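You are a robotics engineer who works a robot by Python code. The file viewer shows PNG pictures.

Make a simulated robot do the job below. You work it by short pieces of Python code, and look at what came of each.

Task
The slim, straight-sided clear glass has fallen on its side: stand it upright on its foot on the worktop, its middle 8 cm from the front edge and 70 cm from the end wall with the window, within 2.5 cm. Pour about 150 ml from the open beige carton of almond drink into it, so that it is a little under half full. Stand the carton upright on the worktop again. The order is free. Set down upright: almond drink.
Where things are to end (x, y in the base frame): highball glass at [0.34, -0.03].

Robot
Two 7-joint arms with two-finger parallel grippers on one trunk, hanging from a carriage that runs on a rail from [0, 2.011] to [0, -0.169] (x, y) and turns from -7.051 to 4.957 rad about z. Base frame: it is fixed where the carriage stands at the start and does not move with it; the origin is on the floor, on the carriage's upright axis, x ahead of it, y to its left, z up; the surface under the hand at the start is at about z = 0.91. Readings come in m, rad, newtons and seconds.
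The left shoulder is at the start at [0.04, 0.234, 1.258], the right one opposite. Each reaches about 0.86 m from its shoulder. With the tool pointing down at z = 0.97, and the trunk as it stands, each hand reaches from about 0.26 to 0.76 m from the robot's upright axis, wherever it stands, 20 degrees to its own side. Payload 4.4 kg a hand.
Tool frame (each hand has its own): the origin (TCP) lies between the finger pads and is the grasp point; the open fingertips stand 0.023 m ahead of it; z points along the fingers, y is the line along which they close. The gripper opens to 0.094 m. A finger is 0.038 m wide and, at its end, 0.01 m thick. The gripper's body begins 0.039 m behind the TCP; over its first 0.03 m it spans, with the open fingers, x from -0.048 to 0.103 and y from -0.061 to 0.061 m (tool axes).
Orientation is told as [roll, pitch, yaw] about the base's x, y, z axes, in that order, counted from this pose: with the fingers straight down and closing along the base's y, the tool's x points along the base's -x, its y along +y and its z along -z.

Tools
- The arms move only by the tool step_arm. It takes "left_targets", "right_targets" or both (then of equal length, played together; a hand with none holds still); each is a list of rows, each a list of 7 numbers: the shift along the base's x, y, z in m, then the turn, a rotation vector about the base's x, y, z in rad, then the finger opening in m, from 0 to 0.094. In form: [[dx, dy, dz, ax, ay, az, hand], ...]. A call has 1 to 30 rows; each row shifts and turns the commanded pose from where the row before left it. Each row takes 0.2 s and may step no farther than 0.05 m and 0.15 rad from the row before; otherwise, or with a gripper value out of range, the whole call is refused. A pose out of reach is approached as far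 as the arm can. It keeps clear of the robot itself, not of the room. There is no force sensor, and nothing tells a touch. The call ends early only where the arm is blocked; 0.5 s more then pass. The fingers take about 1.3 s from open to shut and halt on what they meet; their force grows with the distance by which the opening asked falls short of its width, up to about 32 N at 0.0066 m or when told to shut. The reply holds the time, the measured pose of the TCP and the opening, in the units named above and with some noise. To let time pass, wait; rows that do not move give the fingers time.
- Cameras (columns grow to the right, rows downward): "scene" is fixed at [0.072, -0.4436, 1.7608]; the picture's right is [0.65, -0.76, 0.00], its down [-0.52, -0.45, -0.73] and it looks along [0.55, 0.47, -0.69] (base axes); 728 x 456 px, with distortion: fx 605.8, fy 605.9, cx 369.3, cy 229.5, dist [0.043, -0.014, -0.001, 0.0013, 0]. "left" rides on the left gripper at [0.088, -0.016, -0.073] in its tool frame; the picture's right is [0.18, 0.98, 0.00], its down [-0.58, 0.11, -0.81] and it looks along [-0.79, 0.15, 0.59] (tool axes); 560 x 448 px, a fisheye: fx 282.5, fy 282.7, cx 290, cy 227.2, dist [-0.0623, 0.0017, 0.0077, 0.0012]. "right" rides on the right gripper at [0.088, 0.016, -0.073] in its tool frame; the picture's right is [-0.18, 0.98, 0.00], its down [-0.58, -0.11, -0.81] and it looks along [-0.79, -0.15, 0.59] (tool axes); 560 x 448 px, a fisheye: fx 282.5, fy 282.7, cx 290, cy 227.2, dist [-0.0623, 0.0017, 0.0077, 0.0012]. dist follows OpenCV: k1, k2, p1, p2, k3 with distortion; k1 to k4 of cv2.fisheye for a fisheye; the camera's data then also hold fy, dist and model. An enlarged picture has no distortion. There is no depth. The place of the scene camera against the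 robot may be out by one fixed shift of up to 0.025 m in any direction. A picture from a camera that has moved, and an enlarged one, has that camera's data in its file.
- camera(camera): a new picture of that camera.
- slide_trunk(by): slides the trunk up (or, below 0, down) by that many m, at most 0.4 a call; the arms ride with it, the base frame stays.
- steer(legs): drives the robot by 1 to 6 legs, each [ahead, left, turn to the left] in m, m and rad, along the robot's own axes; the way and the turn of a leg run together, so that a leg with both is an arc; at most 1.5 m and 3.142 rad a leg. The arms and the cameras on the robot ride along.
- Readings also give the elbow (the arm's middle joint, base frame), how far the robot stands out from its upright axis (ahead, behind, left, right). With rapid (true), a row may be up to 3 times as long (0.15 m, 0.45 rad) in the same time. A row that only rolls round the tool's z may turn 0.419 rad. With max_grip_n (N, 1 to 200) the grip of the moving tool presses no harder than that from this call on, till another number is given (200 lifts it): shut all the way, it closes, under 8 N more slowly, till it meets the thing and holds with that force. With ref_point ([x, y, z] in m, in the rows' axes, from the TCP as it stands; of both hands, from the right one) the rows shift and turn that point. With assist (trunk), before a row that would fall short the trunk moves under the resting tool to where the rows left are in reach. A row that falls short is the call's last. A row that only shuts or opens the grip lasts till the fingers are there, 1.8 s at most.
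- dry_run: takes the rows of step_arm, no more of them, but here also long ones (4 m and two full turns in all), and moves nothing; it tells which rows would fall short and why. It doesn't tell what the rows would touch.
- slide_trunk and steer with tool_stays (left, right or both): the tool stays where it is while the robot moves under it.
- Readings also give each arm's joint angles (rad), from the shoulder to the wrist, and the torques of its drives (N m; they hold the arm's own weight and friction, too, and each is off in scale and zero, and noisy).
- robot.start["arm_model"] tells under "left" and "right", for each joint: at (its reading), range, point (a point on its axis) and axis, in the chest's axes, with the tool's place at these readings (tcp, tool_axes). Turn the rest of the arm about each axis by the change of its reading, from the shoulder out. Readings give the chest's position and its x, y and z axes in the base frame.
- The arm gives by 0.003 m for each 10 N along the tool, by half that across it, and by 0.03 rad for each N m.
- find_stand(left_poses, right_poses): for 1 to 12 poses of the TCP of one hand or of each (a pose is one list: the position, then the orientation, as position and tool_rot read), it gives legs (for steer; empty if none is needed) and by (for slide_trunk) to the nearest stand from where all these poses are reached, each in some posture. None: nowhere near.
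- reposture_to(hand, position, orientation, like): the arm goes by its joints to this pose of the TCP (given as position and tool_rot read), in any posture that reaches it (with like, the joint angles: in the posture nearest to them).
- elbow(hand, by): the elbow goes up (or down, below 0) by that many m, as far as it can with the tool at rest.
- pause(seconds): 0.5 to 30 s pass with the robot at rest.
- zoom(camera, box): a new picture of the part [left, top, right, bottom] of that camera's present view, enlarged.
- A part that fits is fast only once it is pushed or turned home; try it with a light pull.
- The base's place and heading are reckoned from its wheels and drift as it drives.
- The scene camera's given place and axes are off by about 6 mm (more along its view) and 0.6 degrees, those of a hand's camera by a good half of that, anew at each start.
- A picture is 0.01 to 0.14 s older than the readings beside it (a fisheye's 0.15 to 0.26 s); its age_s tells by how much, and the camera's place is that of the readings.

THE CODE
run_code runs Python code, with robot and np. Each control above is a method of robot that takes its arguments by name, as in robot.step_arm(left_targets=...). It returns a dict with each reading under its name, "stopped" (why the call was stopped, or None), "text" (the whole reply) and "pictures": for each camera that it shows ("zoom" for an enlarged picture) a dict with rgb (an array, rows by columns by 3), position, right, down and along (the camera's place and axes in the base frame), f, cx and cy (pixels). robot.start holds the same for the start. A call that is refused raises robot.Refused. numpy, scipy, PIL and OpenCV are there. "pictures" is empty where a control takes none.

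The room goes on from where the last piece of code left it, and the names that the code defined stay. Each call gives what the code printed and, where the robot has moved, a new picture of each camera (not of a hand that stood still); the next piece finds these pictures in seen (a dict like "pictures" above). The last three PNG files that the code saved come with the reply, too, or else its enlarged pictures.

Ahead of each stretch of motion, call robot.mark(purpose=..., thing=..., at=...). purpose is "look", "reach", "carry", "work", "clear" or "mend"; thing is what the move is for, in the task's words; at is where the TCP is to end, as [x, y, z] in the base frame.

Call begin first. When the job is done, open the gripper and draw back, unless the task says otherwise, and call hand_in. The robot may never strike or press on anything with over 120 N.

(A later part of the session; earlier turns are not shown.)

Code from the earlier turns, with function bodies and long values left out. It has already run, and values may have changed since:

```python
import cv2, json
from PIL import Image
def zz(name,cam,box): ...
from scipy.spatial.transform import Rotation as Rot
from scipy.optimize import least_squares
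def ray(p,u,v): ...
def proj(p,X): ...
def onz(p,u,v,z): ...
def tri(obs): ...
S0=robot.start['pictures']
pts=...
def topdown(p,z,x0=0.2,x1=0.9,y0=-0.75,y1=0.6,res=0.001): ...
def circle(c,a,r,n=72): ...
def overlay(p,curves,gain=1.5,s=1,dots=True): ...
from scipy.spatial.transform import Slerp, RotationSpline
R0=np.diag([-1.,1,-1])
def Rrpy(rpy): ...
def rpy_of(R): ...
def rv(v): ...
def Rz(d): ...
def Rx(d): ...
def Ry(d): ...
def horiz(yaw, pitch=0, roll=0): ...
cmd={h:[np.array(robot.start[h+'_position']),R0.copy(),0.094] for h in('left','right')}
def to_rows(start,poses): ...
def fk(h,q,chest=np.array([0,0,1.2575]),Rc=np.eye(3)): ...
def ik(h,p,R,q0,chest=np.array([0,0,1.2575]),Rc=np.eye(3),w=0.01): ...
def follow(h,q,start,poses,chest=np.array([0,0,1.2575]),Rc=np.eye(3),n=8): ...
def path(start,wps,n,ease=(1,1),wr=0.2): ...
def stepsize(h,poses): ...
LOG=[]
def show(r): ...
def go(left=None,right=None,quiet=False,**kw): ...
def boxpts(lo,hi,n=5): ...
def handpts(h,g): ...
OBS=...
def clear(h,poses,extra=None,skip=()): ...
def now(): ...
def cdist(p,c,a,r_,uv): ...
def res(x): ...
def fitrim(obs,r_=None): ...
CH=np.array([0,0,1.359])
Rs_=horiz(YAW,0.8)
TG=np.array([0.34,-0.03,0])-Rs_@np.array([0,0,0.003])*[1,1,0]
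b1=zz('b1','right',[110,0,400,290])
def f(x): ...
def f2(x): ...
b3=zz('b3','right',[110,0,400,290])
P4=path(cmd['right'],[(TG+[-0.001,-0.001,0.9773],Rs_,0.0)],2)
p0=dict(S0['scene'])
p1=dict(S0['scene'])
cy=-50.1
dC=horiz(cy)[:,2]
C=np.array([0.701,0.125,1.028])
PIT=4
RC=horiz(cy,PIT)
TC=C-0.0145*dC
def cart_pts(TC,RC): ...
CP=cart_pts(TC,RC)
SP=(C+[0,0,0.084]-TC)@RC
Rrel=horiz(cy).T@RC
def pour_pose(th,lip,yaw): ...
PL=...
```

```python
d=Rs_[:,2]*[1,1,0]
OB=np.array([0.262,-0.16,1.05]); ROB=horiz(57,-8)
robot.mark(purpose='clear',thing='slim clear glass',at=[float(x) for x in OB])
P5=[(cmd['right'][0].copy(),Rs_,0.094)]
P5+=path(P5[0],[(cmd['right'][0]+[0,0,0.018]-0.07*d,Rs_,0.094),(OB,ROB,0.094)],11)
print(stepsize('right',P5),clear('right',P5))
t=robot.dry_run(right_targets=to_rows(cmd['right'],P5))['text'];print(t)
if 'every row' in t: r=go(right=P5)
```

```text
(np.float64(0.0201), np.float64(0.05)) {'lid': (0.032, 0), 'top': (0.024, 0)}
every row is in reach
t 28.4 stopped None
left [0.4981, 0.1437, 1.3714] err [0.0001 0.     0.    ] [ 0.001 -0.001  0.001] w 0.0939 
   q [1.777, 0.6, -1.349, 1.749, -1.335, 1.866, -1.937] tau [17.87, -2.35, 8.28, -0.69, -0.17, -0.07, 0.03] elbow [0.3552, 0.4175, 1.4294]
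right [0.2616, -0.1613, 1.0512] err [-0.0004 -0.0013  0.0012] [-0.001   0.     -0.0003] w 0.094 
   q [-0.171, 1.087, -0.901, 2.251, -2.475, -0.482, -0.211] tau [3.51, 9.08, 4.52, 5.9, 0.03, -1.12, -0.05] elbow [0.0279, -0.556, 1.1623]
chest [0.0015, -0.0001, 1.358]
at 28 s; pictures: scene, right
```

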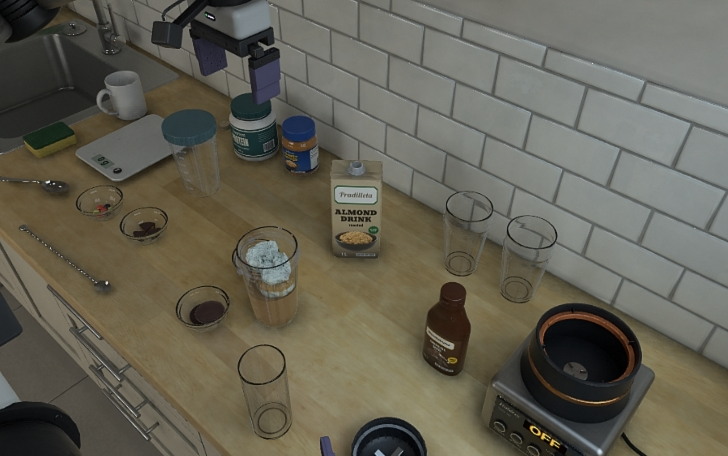

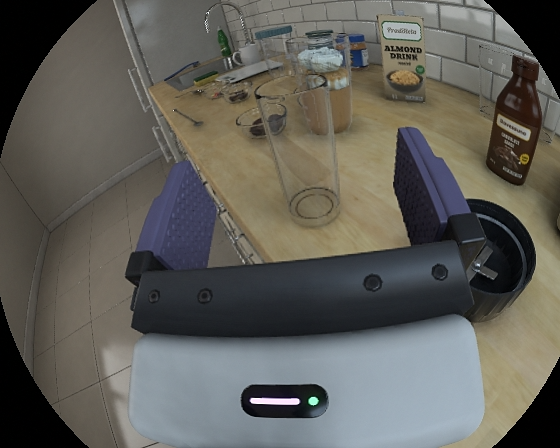

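```python
robot.mark(purpose='reach',thing='almond drink carton',at=[float(x) for x in TC])
PL=path(cmd['left'],[(TC-0.15*dC+[0,0,0.17],Slerp([0,1],Rot.from_matrix([R0,RC]))(0.68).as_matrix(),0.094),(TC-0.105*dC+[0,0,0.025],RC,0.094)],24)
print(stepsize('left',PL),clear('left',PL))
t=robot.dry_run(left_targets=to_rows(cmd['left'],PL))['text'];print(t)
if 'every row' in t and stepsize('left',PL)[1]<0.15: r=go(left=PL)
g1=zz('g1','right',[220,60,380,235])
Image.fromarray(overlay(g1,[],gain=1.2,s=2)).save('g1.png')
g2=zz('g2','scene',[210,335,320,445])
Image.fromarray(overlay(g2,[],gain=1.4,s=2)[:,300:1150]).save('g2.png')
```

```text
(np.float64(0.0224), np.float64(0.142)) {'cup': (0.061, 23), 'candy': (0.061, 23), 'shaker': (0.044, 18), 'carton1': (0.053, 23)}
every row is in reach
t 33.5 stopped None
left [0.625, 0.2171, 1.0525] err [ 0.0007  0.0004 -0.0005] [ 0.0003 -0.0004 -0.0002] w 0.0939 
   q [0.611, 0.73, -0.867, 1.414, -0.49, 0.398, -1.77] tau [14.62, 5.9, 7.07, 6.51, 0.09, 0.06, 0.0] elbow [0.2254, 0.4672, 1.1279]
right [0.2617, -0.1612, 1.0512] err [-0.0003 -0.0012  0.0012] [-0.0004 -0.001  -0.0023] w 0.094 
   q [-0.171, 1.086, -0.902, 2.25, -2.477, -0.482, -0.211] tau [3.67, 9.75, 3.99, 5.71, -0.03, -1.02, -0.19] elbow [0.0245, -0.5577, 1.1631]
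chest [0.0016, 0.0, 1.3587]
g1 {'position': array([ 0.2286, -0.2401,  1.1289]), 'right': array([ 0.8368, -0.5164, -0.1821]), 'down': array([-0.4839, -0.5418, -0.6872]), 'along': array([ 0.2562,  0.6632, -0.7032]), 'f': 738.9, 'cx': 245.1, 'cy': 538.6, 'age_s': 0.173, 'rgb': (560, 560, 3)}
g2 {'position': array([ 0.072 , -0.4436,  1.7608]), 'right': array([ 0.65, -0.76,  0.  ]), 'down': array([-0.5219, -0.4464, -0.7269]), 'along': array([ 0.5524,  0.4724, -0.6868]), 'f': 2510.6, 'cx': 795.0, 'cy': -436.1, 'age_s': 0.106, 'rgb': (453, 728, 3)}
at 34 s; pictures: scene, left, g1.png, g2.png
```

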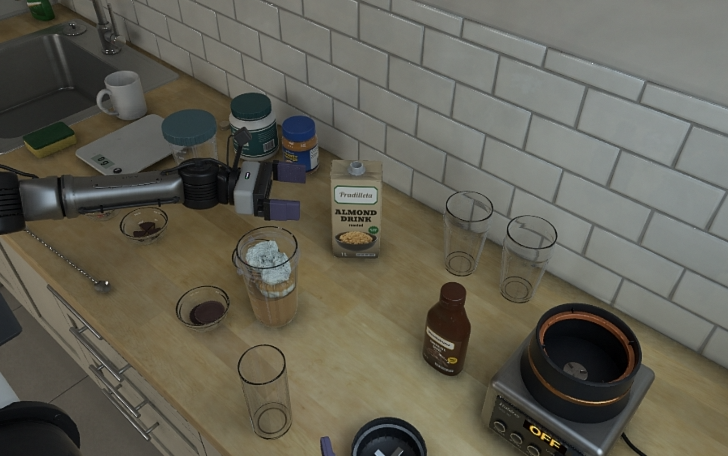

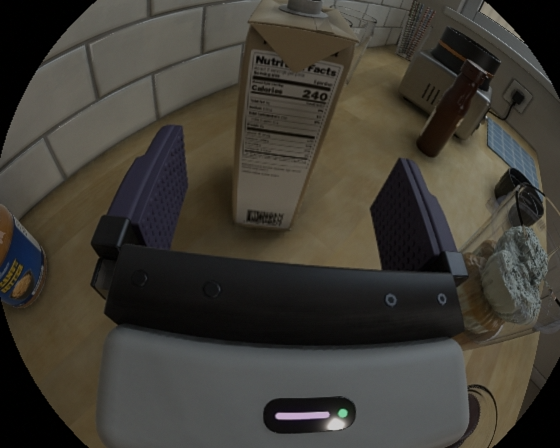

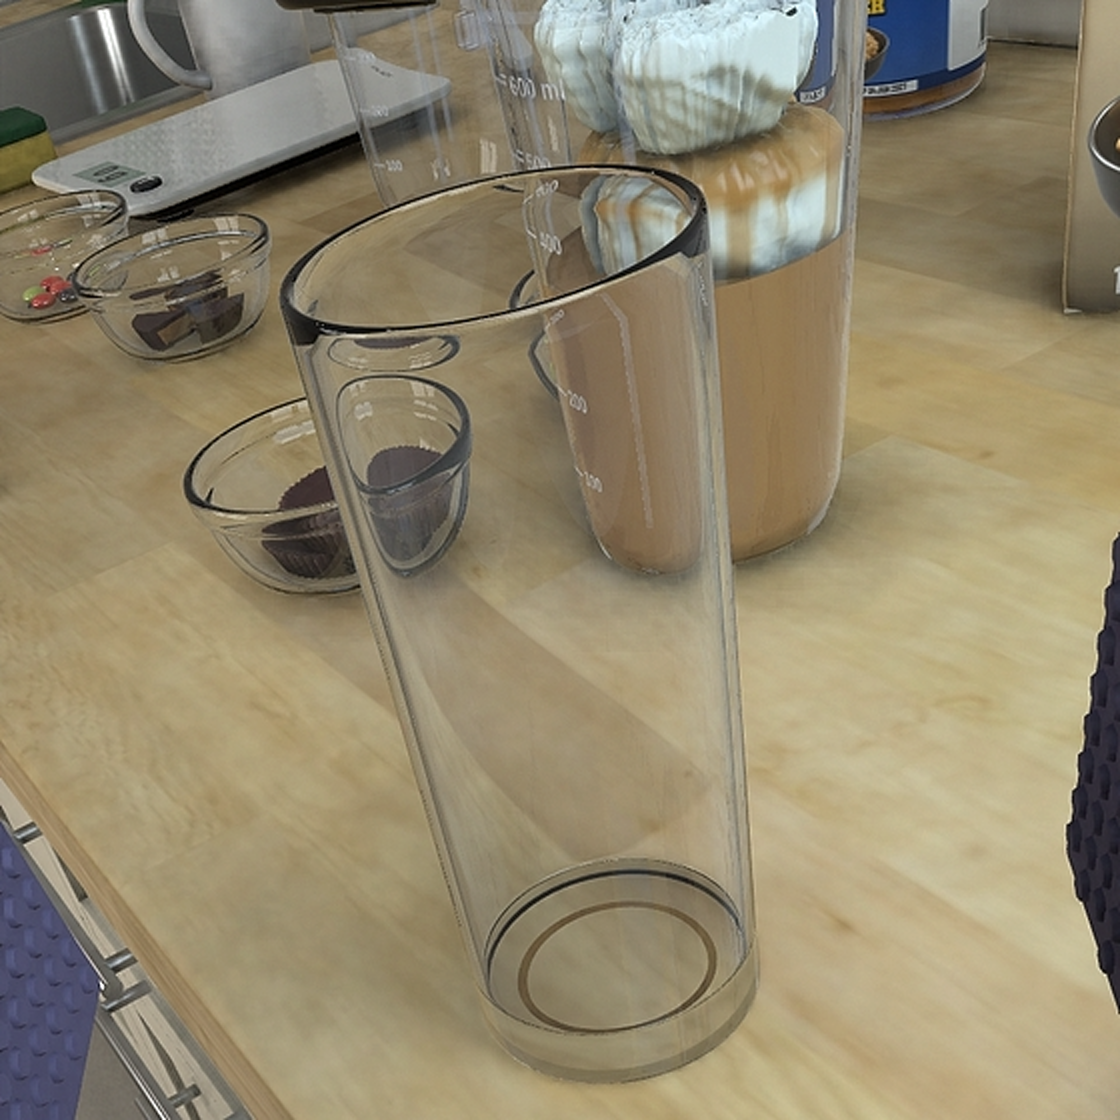

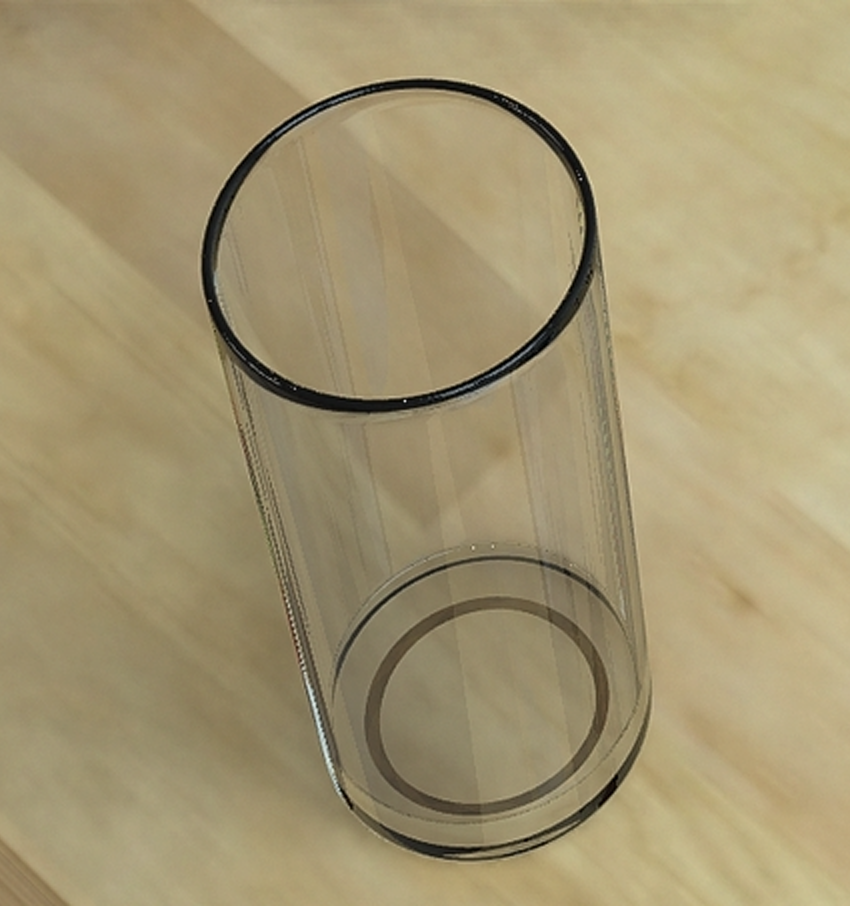

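```python
rim_g1=np.array([(279,298),(295,265),(345,228),(420,197),(500,175),(580,164),(650,165),(693,180),(707,207)])/2
fl_g1=np.array([(486,975),(492,925),(540,880),(620,858),(700,875),(742,915),(749,955),(715,1000),(660,1026),(590,1035),(525,1022),(495,1000)])/2
ft_g1=np.array([(495,1045),(540,1072),(600,1082),(670,1074),(725,1046),(754,1005)])/2
sil=np.array([(300,375),(360,590),(420,800),(465,955),(712,280),(726,500),(741,720),(757,930)])/2
def sil_d(p,c,z0,r0,z1,r1,uv):
    out=[]
    for u,v in uv:
        o,d=ray(p,u,v); t=((c-o[:2])@d[:2])/(d[:2]@d[:2]); X=o+t*d
        out.append((np.linalg.norm(X[:2]-c)-(r0+(r1-r0)*(X[2]-z0)/(z1-z0)))*p['f']/t)
    return np.array(out)
def f(x):
    cx,cy_,H,rr,rf,hb,ri=x
    return np.r_[cdist(g1,[cx,cy_,.91+H-0.001],[0,0,1],rr,rim_g1),cdist(g1,[cx,cy_,.91+hb],[0,0,1],ri,fl_g1),cdist(g1,[cx,cy_,.9105],[0,0,1],rf-0.0005,ft_g1),sil_d(g1,np.array([cx,cy_]),.91,rf,.91+H,rr,sil)]
s=least_squares(f,[.342,-.03,.15,.0315,.03,.013,.028],x_scale=.001);print(s.x,np.abs(s.fun).mean(),s.fun[-8:])
GF=s.x
rim_g2=(np.array([(201,270),(225,185),(300,112),(410,78),(510,95),(575,150),(598,230),(570,320),(490,385),(380,413),(290,398),(225,345)])+[300,0])/2
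ft_g2=(np.array([(345,805),(400,848),(470,861),(560,838),(625,780),(651,715)])+[300,0])/2
def f(x): return np.r_[cdist(g2,[x[0],x[1],.91+x[2]-.001],[0,0,1],x[3],rim_g2),cdist(g2,[x[0],x[1],.9105],[0,0,1],x[4]-.0005,ft_g2)]
s2=least_squares(f,[.34,-.025,.15,.0315,.03],x_scale=.001);print(s2.x,np.abs(s2.fun).mean())
c1=zz('c1','left',[190,0,400,240])
B=horiz(cy)
def edges(lo,hi,n=12):
    E=[]
    for a in range(3):
        for i in (0,1):
            for j in (0,1):
                p=np.zeros((n,3));b,c=[k for k in range(3) if k!=a]
                p[:,a]=np.linspace(lo[a],hi[a],n);p[:,b]=(lo,hi)[i][b];p[:,c]=(lo,hi)[j][c];E.append(p)
    return np.vstack(E)
CE=np.vstack([edges([-0.118,-0.028,-0.0435],[0.072,0.028,0.0435]),circle([0.084,0,0],[1,0,0],0.011,16)])
Image.fromarray(overlay(c1,[CE@B.T+C],gain=1.5,s=2)).save('c1.png')
```

```text
[ 0.3444 -0.0289  0.1515  0.0319  0.0308  0.0124  0.0284] 1.1351039241853766 [ 2.0609  1.4927  0.1979 -1.1533 -1.5123 -1.5524 -1.0993  0.1885]
[ 0.3376 -0.0228  0.15    0.0326  0.0314] 1.6386385363118077
c1 {'position': array([0.5947, 0.2777, 1.145 ]), 'right': array([-0.7445, -0.6421,  0.1831]), 'down': array([-0.6268,  0.5777, -0.523 ]), 'along': array([ 0.23  , -0.504 , -0.8324]), 'f': 439.4, 'cx': 265.8, 'cy': 538.6, 'age_s': 0.189, 'rgb': (560, 560, 3)}
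at 34 s; pictures: c1.png
```

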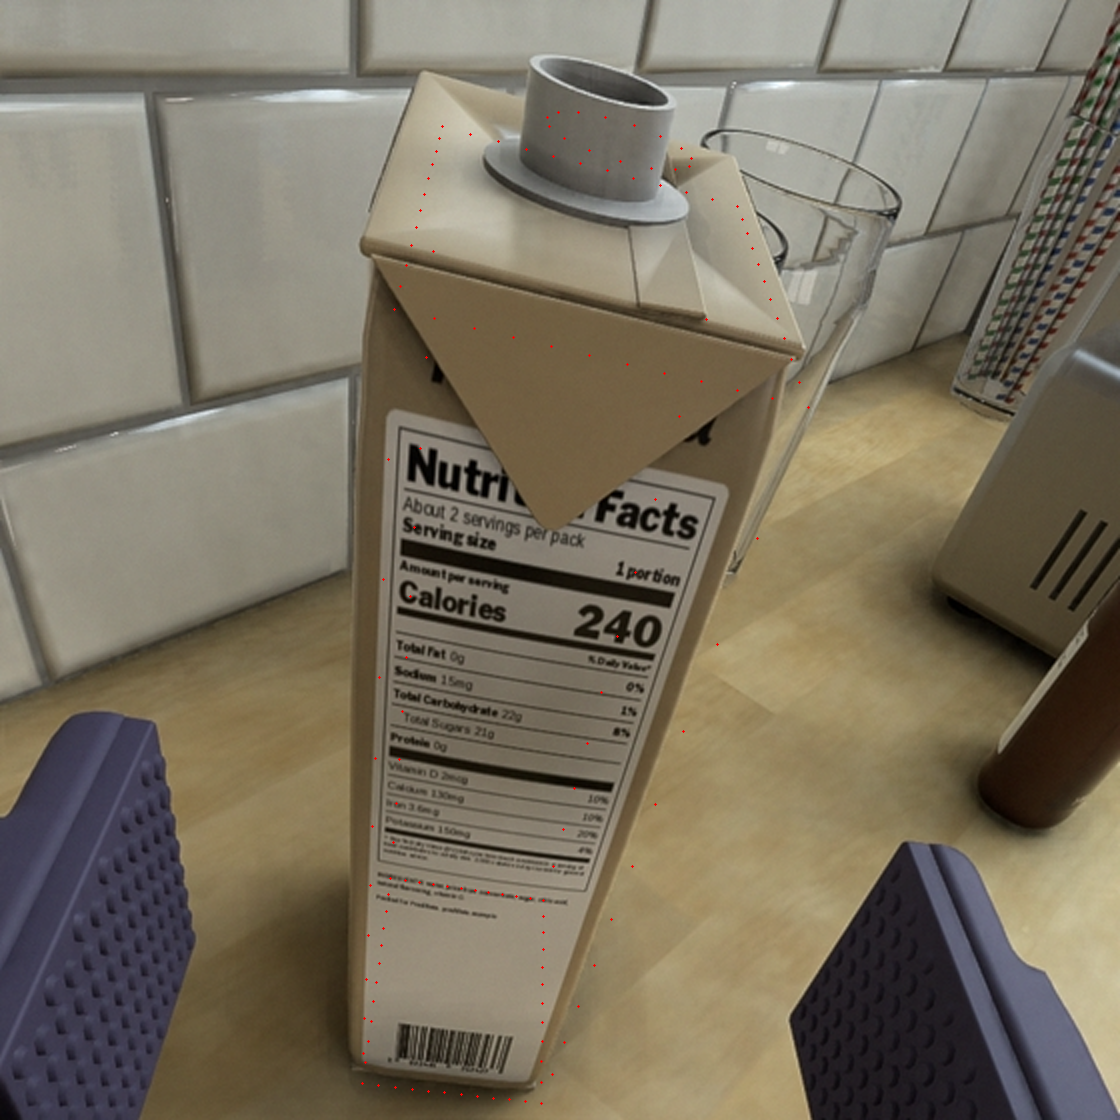

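```python
pos=np.array(LOG[-1]['left_position']); R=Rrpy(LOG[-1]['left_tool_rot'])
for (u,v) in [(153/2,722/2),(905/2,843/2)]:
    o,d=ray(c1,u,v); ot=R.T@(o-pos); dt=R.T@d
    print(ot, ot+dt*(0.023-ot[2])/dt[2])
obs={'spout':(603,80),'top FL':(803,350),'top FR':(733,155),'top BR':(422,72),'top BL':(362,243),'bot FL':(536,1087)}
T={}
for k,(u,v) in obs.items():
    X,e=tri(pts[k]+[(c1,u/2,v/2)]); X2,e2=tri([pts[k][1],(c1,u/2,v/2)]); X3,e3=tri([pts[k][2],(c1,u/2,v/2)]); print(k,X,e,'|',X2,e2,'|',X3,e3); T[k]=X
print('bottom on table',onz(c1,351/2,1068/2,.911),onz(c1,536/2,1087/2,.911))
```

```text
[ 0.0877 -0.0157 -0.0722] [ 0.0214 -0.049   0.023 ]
[ 0.0877 -0.0157 -0.0722] [0.0216 0.0475 0.023 ]
spout [0.7015 0.1258 1.1134] [0.0017, 0.0016, 0.0048, 0.0048] | [0.7013 0.127  1.1155] [0.003, 0.003] | [0.7014 0.126  1.1134] [0.0048, 0.0048]
top FL [0.6521 0.1406 1.1022] [0.0013, 0.0021, 0.0036, 0.0041] | [0.6519 0.1416 1.1039] [0.003, 0.003] | [0.6528 0.1388 1.1024] [0.0037, 0.0037]
top FR [0.7076 0.0737 1.1019] [0.0015, 0.0029, 0.003, 0.0051] | [0.7064 0.0761 1.1043] [0.0036, 0.0036] | [0.7081 0.0736 1.1029] [0.004, 0.004]
top BR [0.7514 0.1102 1.1018] [0.0014, 0.0019, 0.0034, 0.0048] | [0.7503 0.1118 1.1041] [0.0031, 0.0031] | [0.7515 0.1109 1.1024] [0.0041, 0.0041]
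top BL [0.6951 0.1772 1.1023] [0.0018, 0.0017, 0.0047, 0.0045] | [0.6958 0.1775 1.1036] [0.0031, 0.0031] | [0.6949 0.1781 1.102 ] [0.0046, 0.0046]
bot FL [0.6518 0.1405 0.9134] [0.0018, 0.001, 0.0009, 0.0035] | [0.6534 0.1398 0.9126] [0.0022, 0.0022] | [0.653  0.14   0.9138] [0.0022, 0.0022]
bottom on table [0.7001 0.1754 0.911 ] [0.656  0.1378 0.911 ]
at 34 s; pictures: none, as the robot has not moved
```

```python
C=np.array([0.7020,0.1258,1.028]); TC=C-0.0150*dC
P=path(cmd['left'],[(TC,RC,0.094)],8)
P.append((TC.copy(),RC,0.0))
r=go(left=P)
```

```text
t 36.8 stopped None
left [0.6912, 0.1367, 1.0254] err [-0.0012 -0.0006 -0.0026] [ 0.0006 -0.0008  0.0008] w 0.0595 
   q [0.749, 0.447, -0.922, 1.065, -0.508, 0.443, -1.847] tau [16.12, 0.72, 4.86, 6.11, 0.14, 0.4, -0.02] elbow [0.2913, 0.3736, 1.1148]
right [0.2619, -0.1611, 1.0511] err [-0.0001 -0.0011  0.0011] [-0.0013 -0.0004 -0.0033] w 0.094 
   q [-0.171, 1.086, -0.904, 2.248, -2.477, -0.483, -0.211] tau [3.26, 8.67, 4.59, 6.2, 0.03, -0.97, -0.13] elbow [0.0245, -0.5577, 1.1631]
chest [0.0017, -0.0001, 1.3587]
at 37 s; pictures: scene, left
```

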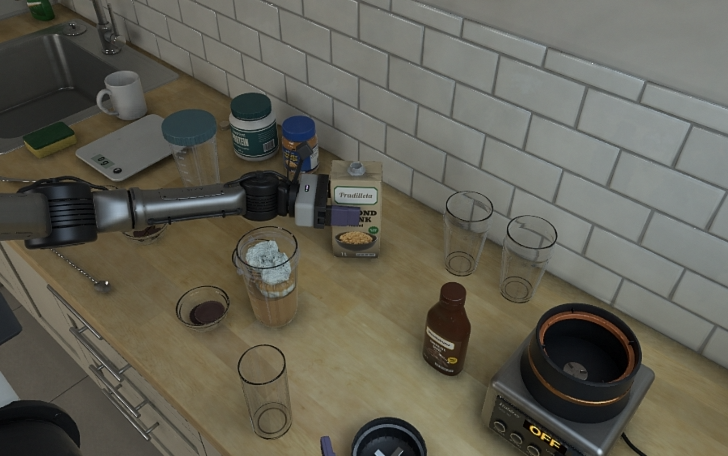

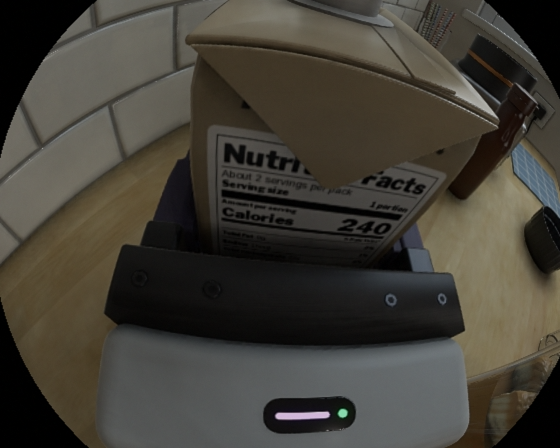

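```python
CG=dict(pos=np.array(LOG[-1]['left_position']),R=Rrpy(LOG[-1]['left_tool_rot']),pic=seen['left'],r=LOG[-1])
robot.mark(purpose='carry',thing='almond drink carton',at=[0.27,0.0,1.13])
P=path(cmd['left'],[(TC+[0,0,0.03],RC,0.0)],5)
r=go(left=P)
p2=robot.camera(camera='left')['pictures']['left']
Image.fromarray(cv2.resize(np.hstack([CG['pic']['rgb'][:300,150:520],p2['rgb'][:300,150:520]]),None,fx=2,fy=2,interpolation=cv2.INTER_CUBIC)).save('o1.png')
def jac(h,q):
    p,R,_=fk(h,q); J=np.zeros((6,7))
    for i in range(7):
        dq=np.array(q,float);dq[i]+=1e-5;p1,R1,_=fk(h,dq);J[:3,i]=(p1-p)/1e-5;J[3:,i]=Rot.from_matrix(R1@R.T).as_rotvec()/1e-5
    return J
J=jac('left',r['left_joint angles']);print(J[2],np.array(r['left_joint torques'])-CG['r']['left_joint torques'])
```

```text
t 38.3 stopped None
left [0.692, 0.1372, 1.0569] err [-0.0004 -0.0001 -0.0011] [ 0.003   0.0026 -0.0002] w 0.0595 
   q [0.794, 0.501, -0.974, 1.155, -0.52, 0.382, -1.756] tau [21.01, 2.12, 8.67, 8.06, 0.53, 0.16, 0.05] elbow [0.2955, 0.393, 1.132]
right [0.2611, -0.1615, 1.0511] err [-0.0009 -0.0015  0.0011] [-0.0011 -0.0002 -0.0033] w 0.094 
   q [-0.171, 1.086, -0.904, 2.248, -2.477, -0.483, -0.211] tau [3.42, 8.63, 3.79, 5.91, -0.01, -0.99, -0.14] elbow [0.0245, -0.5577, 1.1631]
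chest [-0.0002, 0.0002, 1.3582]
[ 0.6526 -0.0677  0.3738  0.294   0.0592  0.0299 -0.    ] [ 4.89  1.4   3.81  1.95  0.39 -0.24  0.07]
at 38 s; pictures: scene, left, o1.png
```

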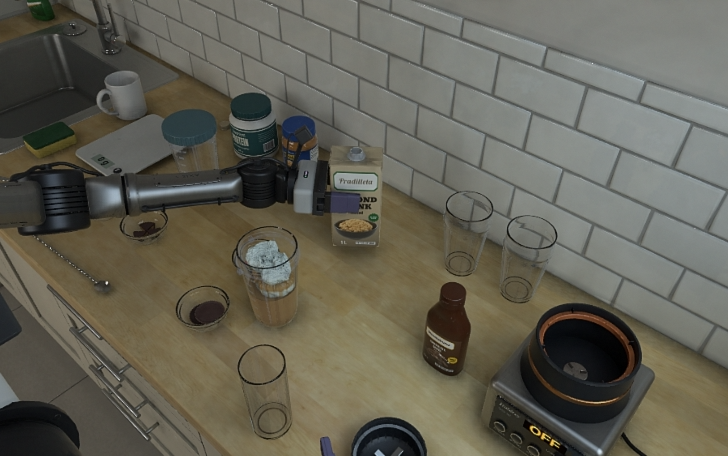

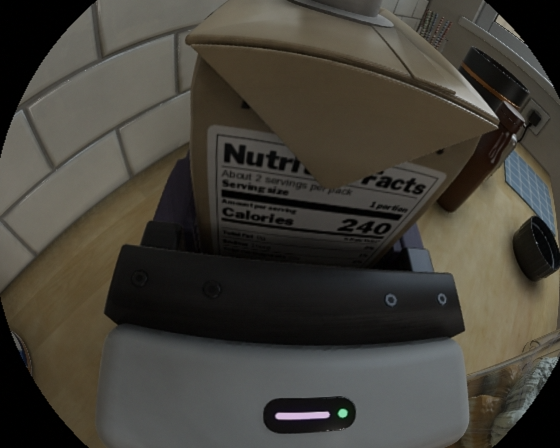

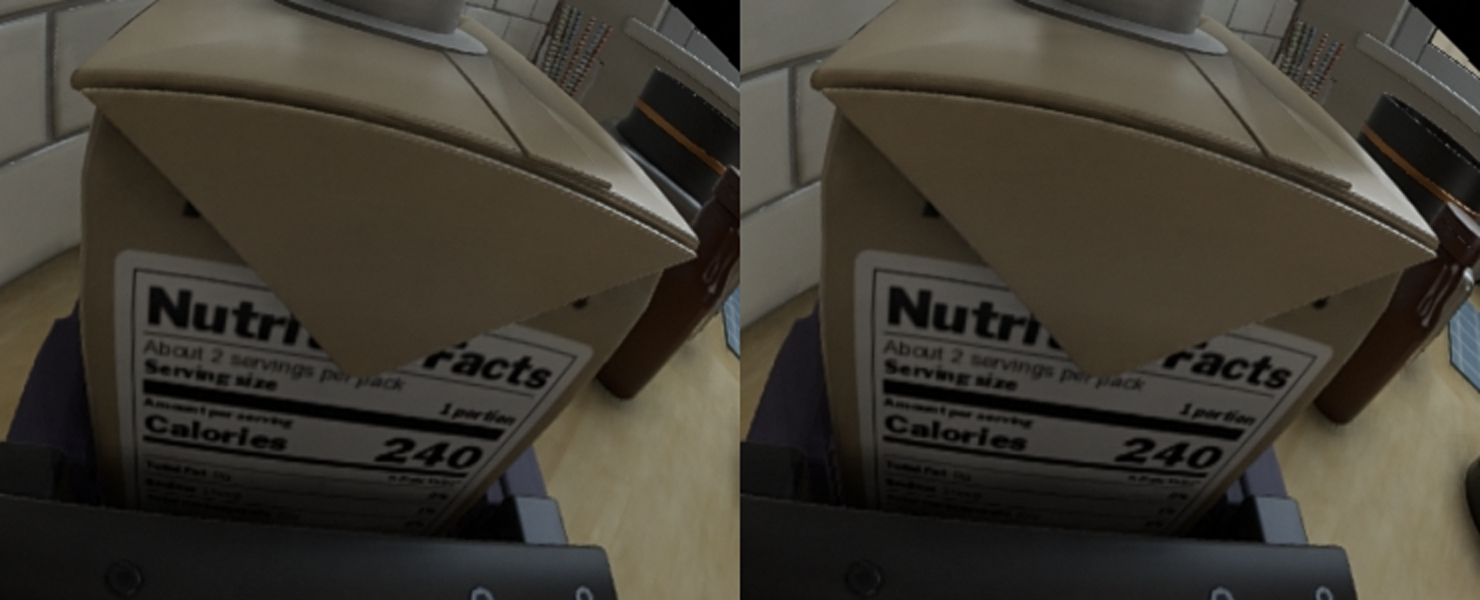

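```python
GL=np.array([0.342,-0.030]); RIM=1.0615
OBS['glass']=(GL[0],GL[1],0.033,RIM)
B=horiz(cy)
Cw=np.array([0.7020,0.1258,0.91])
Xc=np.vstack([boxpts([0,-0.03,-0.045],[0.194,0.03,0.045],9),circle([0.2045,0,0],[1,0,0],0.011,8)])
CP=(Xc@B.T+Cw-CG['pos'])@CG['R']
SP=(Cw+[0,0,0.2045]-CG['pos'])@CG['R']; Rrel=B.T@CG['R']; print(SP)
PY=-105; hP=np.array([-np.sin(np.radians(PY)),np.cos(np.radians(PY)),0])
OFF=np.zeros(3)
def lipz(th): return RIM+np.interp(th,[30,45,55,65,75,85,95],[0.11,0.075,0.058,0.047,0.040,0.036,0.034])
def PP(th): return pour_pose(th,np.r_[GL,lipz(th)]-0.011*hP+OFF,PY)
def Rc_(yaw,th=0): return horiz(yaw,0,-th)@Rrel
WP=[([0.688,0.133,1.15],Rc_(-51),0.0),([0.59,0.09,1.225],Rc_(-64),0.0),([0.42,0.03,1.232],Rc_(-88),0.0),([0.305,-0.005,1.205],Rc_(-103,16),0.0),PP(50)]
PC=path(cmd['left'],WP,28)
print(stepsize('left',PC),clear('left',PC,CP,skip=('carton1','carton2')))
TT=[PP(t) for t in (55,65,75,85,95)]
for t,p in zip((55,65,75,85,95),TT):
    W=CP@p[1].T+p[0]; print(t,p[0],clear('left',[p],CP,skip=('carton1','carton2')),'minx',W[:,0].min())
print(robot.dry_run(left_targets=to_rows(cmd['left'],PC[1::2]+TT))['text'])
Wr=handpts('right',0.094)@cmd['right'][1].T+cmd['right'][0]
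from scipy.spatial.distance import cdist as cd_
print('to right hand',min(cd_(np.vstack([CP,handpts('left',0.06)])@R.T+p,Wr).min() for p,R,_ in PC+TT))
```

```text
[ 0.0899 -0.0014  0.009 ]
(np.float64(0.0375), np.float64(0.107)) {'cup': (0.025, 10), 'bowl': (0.075, 27), 'candy': (0.071, 0), 'glass': (0.016, 27), 'top': (0.036, 0)}
55 [0.2591 0.008  1.0768] {'cup': (0.059, 0), 'bowl': (0.076, 0), 'glass': (0.016, 0)} minx 0.13631209587972842
65 [0.2531 0.0096 1.0802] {'cup': (0.054, 0), 'glass': (0.013, 0)} minx 0.12478282397340038
75 [0.2496 0.0106 1.0884] {'cup': (0.054, 0), 'glass': (0.012, 0)} minx 0.11917686134424799
85 [0.2487 0.0108 1.1   ] {'cup': (0.057, 0), 'glass': (0.014, 0)} minx 0.11966454233000406
95 [0.2505 0.0104 1.1135] {'cup': (0.059, 0), 'glass': (0.014, 0)} minx 0.12117989002093266
every row is in reach
to right hand 0.05327506158064989
at 38 s; pictures: scene
```

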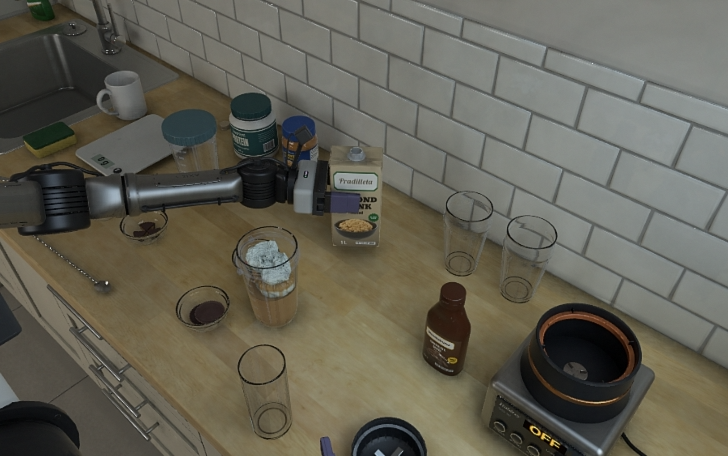

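```python
WP=[([0.688,0.133,1.15],Rc_(-51),0.0),([0.59,0.09,1.23],Rc_(-64),0.0),([0.42,0.03,1.236],Rc_(-88),0.0),([0.30,-0.003,1.205],Rc_(-103,16),0.0),PP(48)]
PC=path(cmd['left'],WP,30)
c=clear('left',PC,CP,skip=('carton1','carton2'));print(stepsize('left',PC),c)
t=robot.dry_run(left_targets=to_rows(cmd['left'],PC))['text'];print(t)
if 'every row' in t and c['glass'][0]>0.012 and c['cup'][0]>0.02:
    r=go(left=PC); TH=48
    w1=zz('w1','right',[170,0,400,235])
    Image.fromarray(overlay(w1,[],gain=1.2,s=2)).save('w1.png')
    w2=zz('w2','scene',[100,260,330,456])
    Image.fromarray(overlay(w2,[],gain=1.4,s=1.5)).save('w2.png')
```

```text
(np.float64(0.0355), np.float64(0.098)) {'cup': (0.03, 11), 'bowl': (0.075, 29), 'candy': (0.071, 0), 'glass': (0.017, 29), 'top': (0.036, 0)}
every row is in reach
t 44.8 stopped None
left [0.2621, 0.0057, 1.0783] err [-0.0026 -0.0008 -0.0011] [ 0.0001 -0.0003  0.0032] w 0.0595 
   q [0.922, 0.763, -1.733, 2.143, -0.339, 0.408, -1.19] tau [11.41, 0.37, 7.23, 8.08, 0.72, 0.86, 0.26] elbow [0.2671, 0.4703, 1.1793]
right [0.2614, -0.1613, 1.0511] err [-0.0006 -0.0013  0.0011] [ 0.0005 -0.0013 -0.0033] w 0.094 
   q [-0.171, 1.086, -0.902, 2.25, -2.477, -0.482, -0.213] tau [3.54, 9.53, 4.3, 5.77, -0.01, -0.97, -0.15] elbow [0.0245, -0.5577, 1.1631]
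chest [0.0007, -0.0011, 1.3577]
w1 {'position': array([ 0.2301, -0.2399,  1.128 ]), 'right': array([ 0.8369, -0.5162, -0.1821]), 'down': array([-0.4836, -0.5414, -0.6877]), 'along': array([ 0.2564,  0.6636, -0.7028]), 'f': 437.2, 'cx': 294.5, 'cy': 546.8, 'age_s': 0.175, 'rgb': (560, 560, 3)}
w2 {'position': array([ 0.072 , -0.4436,  1.7608]), 'right': array([ 0.65, -0.76,  0.  ]), 'down': array([-0.5219, -0.4464, -0.7269]), 'along': array([ 0.5524,  0.4724, -0.6868]), 'f': 1408.6, 'cx': 720.7, 'cy': -70.9, 'age_s': 0.075, 'rgb': (453, 728, 3)}
at 45 s; pictures: scene, left, w1.png, w2.png
```

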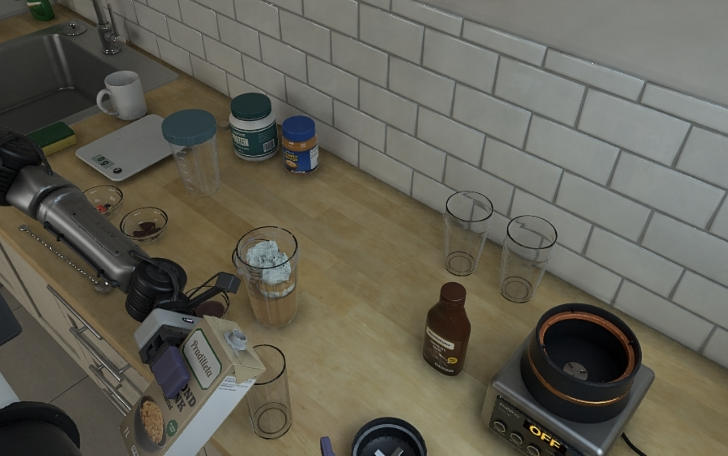

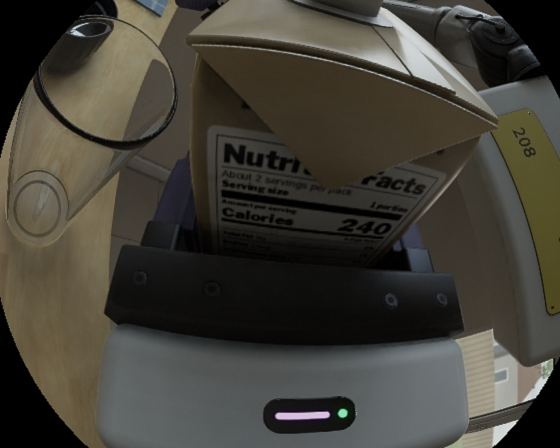

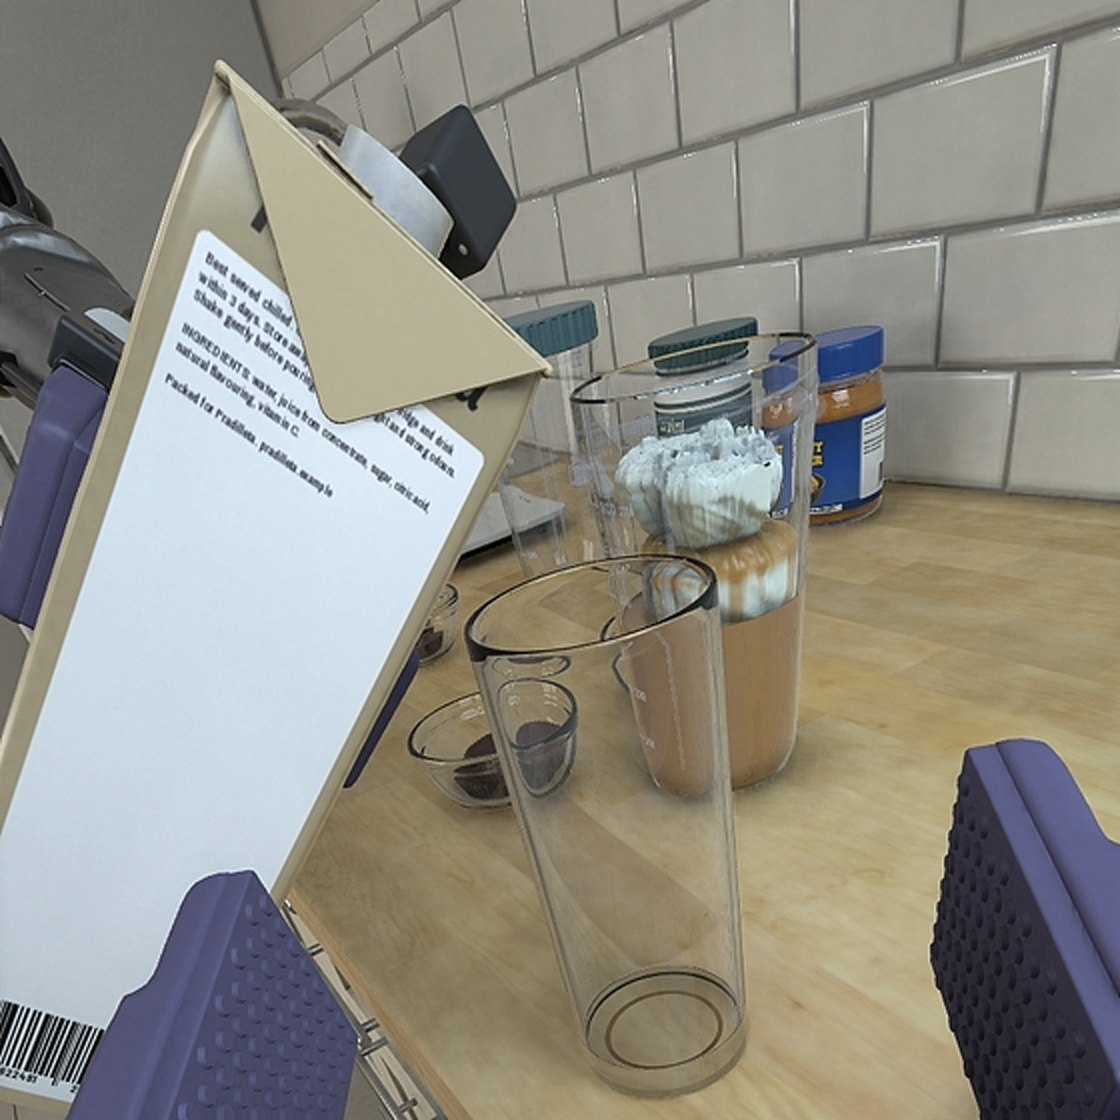

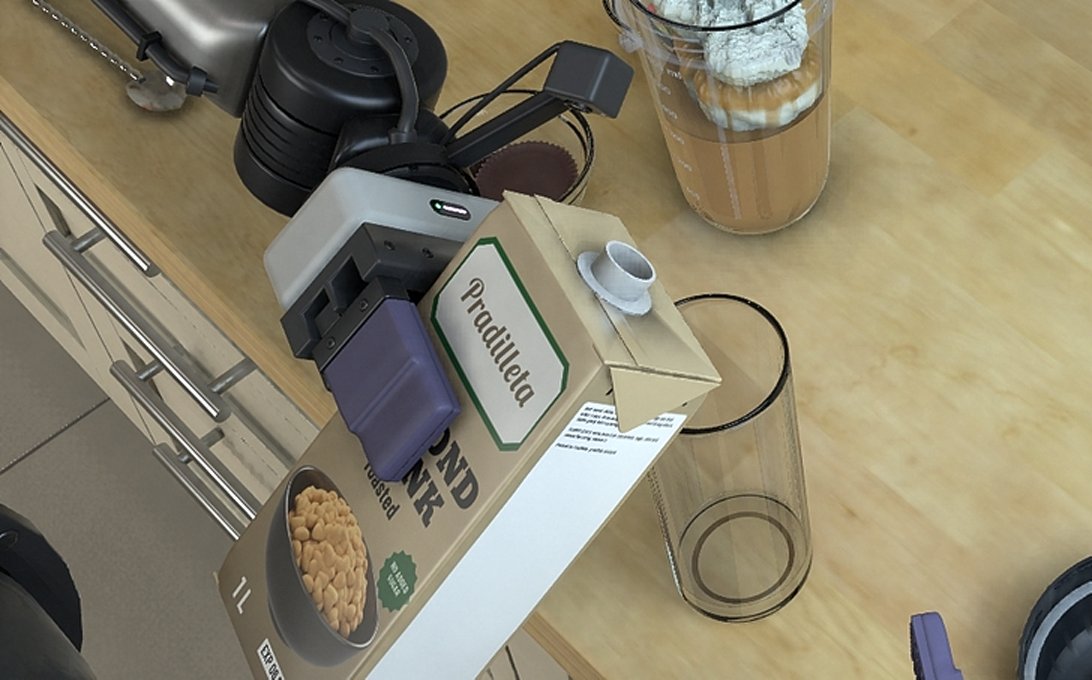

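```python
pos=np.array(LOG[-1]['left_position']); R=Rrpy(LOG[-1]['left_tool_rot'])
print('model spout',pos+R@SP)
print('scene ray spout at model z',onz(w2,631/1.5,261/1.5,(pos+R@SP)[2]),' glass in scene',s2.x[:2])
print('tri',tri([(w2,631/1.5,261/1.5),(w1,402/2,173/2)]))
lp=robot.camera(camera='left')['pictures']['left']
rim_l=np.array([(35,80),(42,50),(62,28),(95,16),(130,24),(160,50),(176,85),(174,118),(152,143),(115,148),(80,135),(50,110)])
s3=least_squares(lambda x:cdist(lp,x,[0,0,1],0.0315,rim_l),[.342,-.03,1.06],x_scale=.001);print('glass rim by left cam',s3.x,np.abs(s3.fun).mean())
for x0 in (0.08,0.095,0.11):
    o=[]
    for u,v in [(490,135),(549,312),(525,365)]:
        a,d=ray(lp,u,v);o.append(a+d*(x0-a[0])/d[0])
    print(x0,o)
M=CP@R.T+pos
Image.fromarray(overlay(w1,[circle(pos+R@SP,R@Rrel.T[:,0],0.011,24),circle(np.r_[GL,RIM],[0,0,1],0.0315,36)],gain=1.2,s=2)[:760,100:900]).save('o1.png')
Image.fromarray(overlay(w2,[circle(pos+R@SP,R@Rrel.T[:,0],0.011,24),circle(np.r_[GL,RIM],[0,0,1],0.0315,36)],gain=1.2,s=2)[200:700,650:1200]).save('o2.png')
```

```text
model spout [ 0.323  -0.0262  1.137 ]
scene ray spout at model z [ 0.32   -0.0166  1.137 ]  glass in scene [ 0.3376 -0.0228]
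tri (array([ 0.323 , -0.0182,  1.1376]), [0.0035, 0.0035])
glass rim by left cam [ 0.3425 -0.0303  1.0593] 1.051059393483034
0.08 [array([ 0.08  , -0.0935,  1.2374]), array([0.08  , 0.1019, 1.2442]), array([0.08  , 0.1463, 1.2112])]
0.095 [array([ 0.095 , -0.0857,  1.2314]), array([0.095 , 0.0991, 1.2379]), array([0.095 , 0.1411, 1.2066])]
0.11 [array([ 0.11  , -0.0779,  1.2255]), array([0.11  , 0.0963, 1.2316]), array([0.11  , 0.1359, 1.2021])]
at 45 s; pictures: o1.png, o2.png
```

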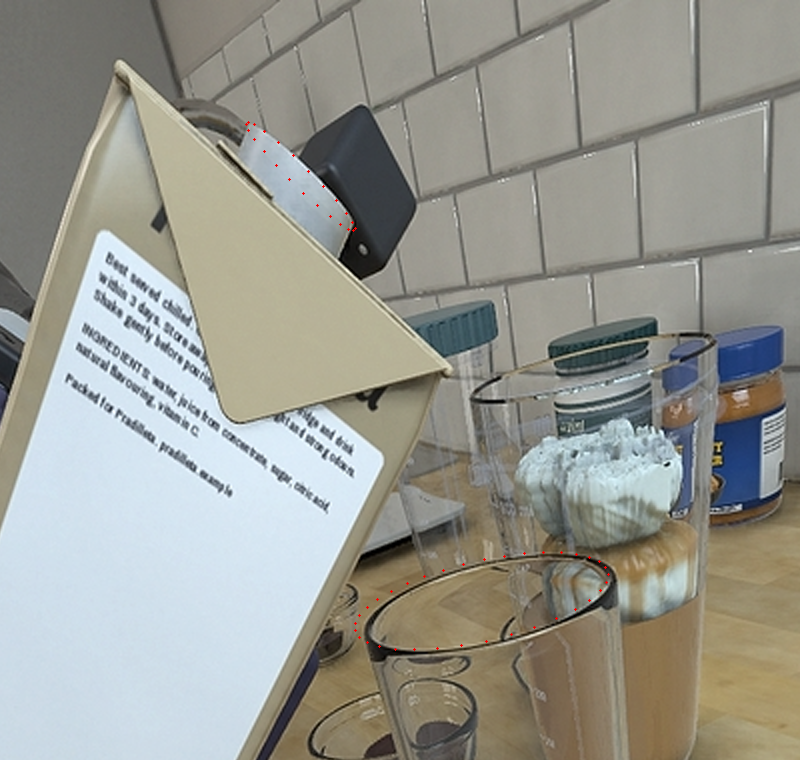

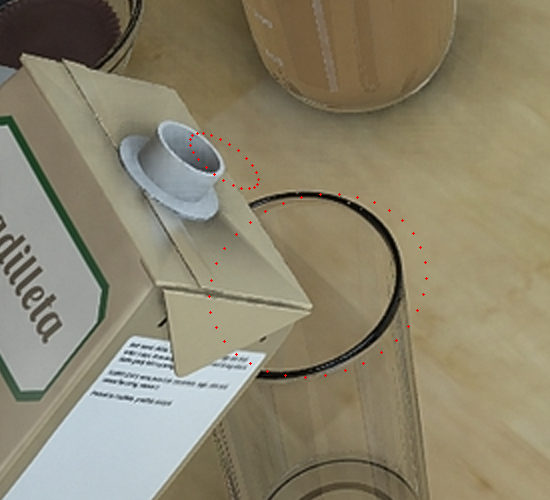

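```python
def grav_cols(h,q,pt):
    # torque per newton of weight at tool point pt
    J=jac(h,q);p,R,_=fk(h,q);return J[2]+J[3:].T@np.cross(R@pt,[0,0,1])
rows=[(robot.start,0)]+[(x,0) for x in LOG[3:4]]+[(x,None) for x in LOG[-4:]]
for x,_ in rows:
    q=x['left_joint angles']
    print(x['time_s'],np.array(x['left_joint torques'])[3:],'hand',grav_cols('left',q,np.array([0.003,0,-0.08]))[3:],'carton',grav_cols('left',q,np.array([-0.05,0,0.018]))[3:])
for x in LOG[-1:]+LOG[5:6]:
    print(np.array(x['right_joint torques'])[3:],grav_cols('right',x['right_joint angles'],np.array([0.003,0,-0.08]))[3:])
BOX=[215,15,385,235]
base=robot.zoom(camera='right',box=BOX)['pictures']['zoom']
GC=GF[:2].copy()
def ring(z,r_=0.029): return circle([GC[0],GC[1],z],[0,0,1],r_,40)
Image.fromarray(overlay(base,[ring(0.9225,0.0284),ring(0.9795),ring(RIM-0.001,0.0319)],gain=1.1,s=2)).save('o1.png')
```

```text
0.0 [-1.1  -0.18 -0.05  0.05] hand [-0.0856  0.0026  0.0013 -0.    ] carton [-0.0733 -0.0413 -0.0197  0.    ]
16.4 [-0.44 -0.19 -0.02  0.02] hand [-0.0641  0.0028  0.001   0.    ] carton [-0.0546 -0.0445 -0.0181 -0.0001]
33.5 [6.51 0.09 0.06 0.  ] hand [ 0.2386  0.0311  0.0161 -0.    ] carton [ 0.295   0.0668  0.0346 -0.0001]
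36.8 [ 6.11  0.14  0.4  -0.02] hand [ 0.2617  0.0338  0.0224 -0.    ] carton [ 0.3238  0.0726  0.048  -0.    ]
38.3 [8.06 0.53 0.16 0.05] hand [ 0.2452  0.03    0.0152 -0.    ] carton [0.3028 0.0644 0.0325 0.    ]
44.8 [8.08 0.72 0.86 0.26] hand [ 0.2646  0.0272  0.0359 -0.0022] carton [0.327  0.0972 0.0798 0.037 ]
[ 5.77 -0.01 -0.97 -0.15] [ 0.339  -0.0078 -0.079   0.    ]
[ 7.99  0.08 -1.38 -0.08] [ 0.3944  0.0006 -0.0812  0.    ]
at 45 s; pictures: o1.png
```

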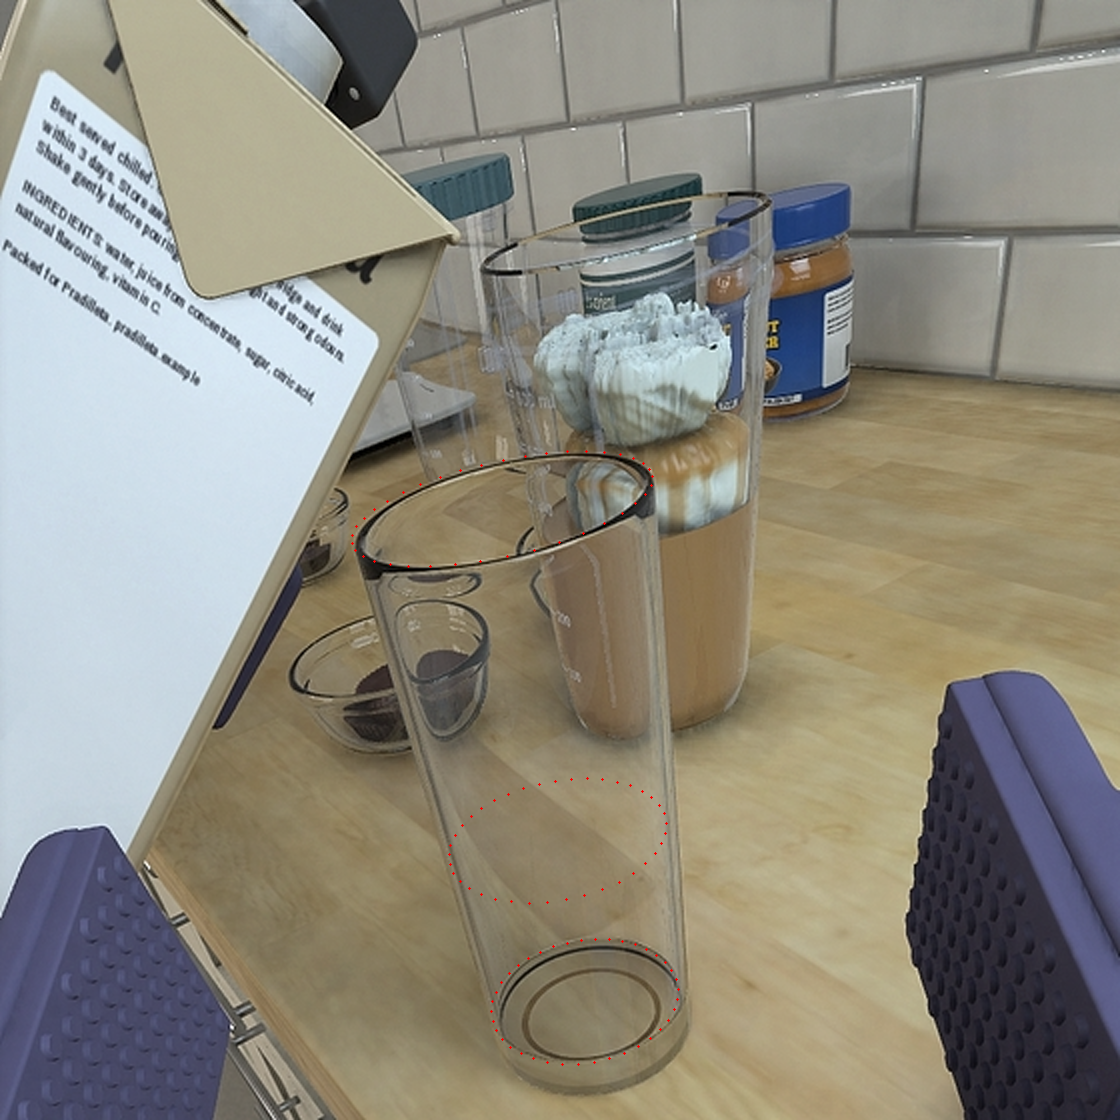

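```python
OFF=np.array([0.003,-0.001,0.0])
def fixed(p):
    q=dict(p)
    for k in('position','right','down','along'): q[k]=g1[k]
    return q
bf=fixed(base)
def mask_of(z0,z1,r_):
    uv=proj(bf,np.vstack([ring(z0,r_),ring(z1,r_)])).astype(np.float32); m=np.zeros(base['rgb'].shape[:2],np.uint8)
    cv2.fillConvexPoly(m,cv2.convexHull(uv).astype(np.int32),1); return m>0
MF=mask_of(0.9225,0.9235,0.024); MG=mask_of(0.93,0.975,0.026)
REF=(slice(390,520),slice(360,440))
def norm(rgb):
    a=cv2.GaussianBlur(rgb.astype(np.float32),(0,0),1.5); return a*(base['rgb'][REF].mean((0,1))/a[REF].mean((0,1)))
NB=norm(base['rgb'])
FR=[]
def look():
    r=robot.zoom(camera='right',box=BOX); p=r['pictures']['zoom']; FR.append((TH,r.get('taken'),p)); return p
def change(p):
    D=np.abs(norm(p['rgb'])-NB).max(2); return (D[MF]>16).mean(),(D[MG]>16).mean()
def tilt(th,n,ease=True):
    global TH
    u=np.arange(1,n+1)/n
    if ease and n>3: u=0.5*u+0.5*(1-np.cos(np.pi*u))/2
    r=go(left=[PP(TH+(th-TH)*x) for x in u],quiet=True); TH=th; return r
print(change(look()),FR[-1][1])
robot.mark(purpose='work',thing='pour almond drink into the glass',at=[float(x) for x in PP(83)[0]])
r=tilt(71,12)
while True:
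    p=look(); c=change(p); print(TH,r['time_s'],c,r['stopped'],r['left_gripper_width'])
    if c[0]>0.12 or c[1]>0.04 or TH>=86 or r['stopped']: break
    r=tilt(TH+2.5,3)
Image.fromarray(np.hstack([f[2]['rgb'][:,80:420] for f in FR[-4:]])).save('o1.png')
show(r)
```

```text
(np.float64(0.0), np.float64(0.0)) None
71 47.6 (np.float64(0.0), np.float64(0.0)) None 0.0595
73.5 48.6 (np.float64(0.0), np.float64(0.0)) None 0.0595
76.0 49.4 (np.float64(0.0), np.float64(0.0)) None 0.0595
78.5 50.4 (np.float64(0.0), np.float64(0.0)) None 0.0595
81.0 51.3 (np.float64(0.0), np.float64(0.0)) None 0.0595
83.5 53.0 (np.float64(0.0), np.float64(0.0)) None 0.0595
86.0 54.9 (np.float64(0.0), np.float64(0.0)) None 0.0595
t 54.9 stopped None
left [0.2498, 0.0081, 1.1004] err [-0.002  -0.0017 -0.001 ] [ 0.0015  0.0011 -0.0028] w 0.0595 
   q [1.033, 0.768, -1.847, 2.204, -0.091, 0.396, -0.742] tau [12.65, 0.64, 7.47, 8.48, 0.57, 1.01, 0.2] elbow [0.2825, 0.4744, 1.2027]
right [0.2614, -0.1613, 1.0511] err [-0.0006 -0.0013  0.0011] [-0.0004 -0.001  -0.0013] w 0.094 
   q [-0.171, 1.086, -0.902, 2.25, -2.477, -0.482, -0.213] tau [3.25, 9.1, 4.51, 5.92, 0.03, -1.05, -0.08] elbow [0.0245, -0.5577, 1.1631]
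chest [0.0007, -0.0011, 1.3577]
at 56 s; pictures: scene, left, o1.png
```

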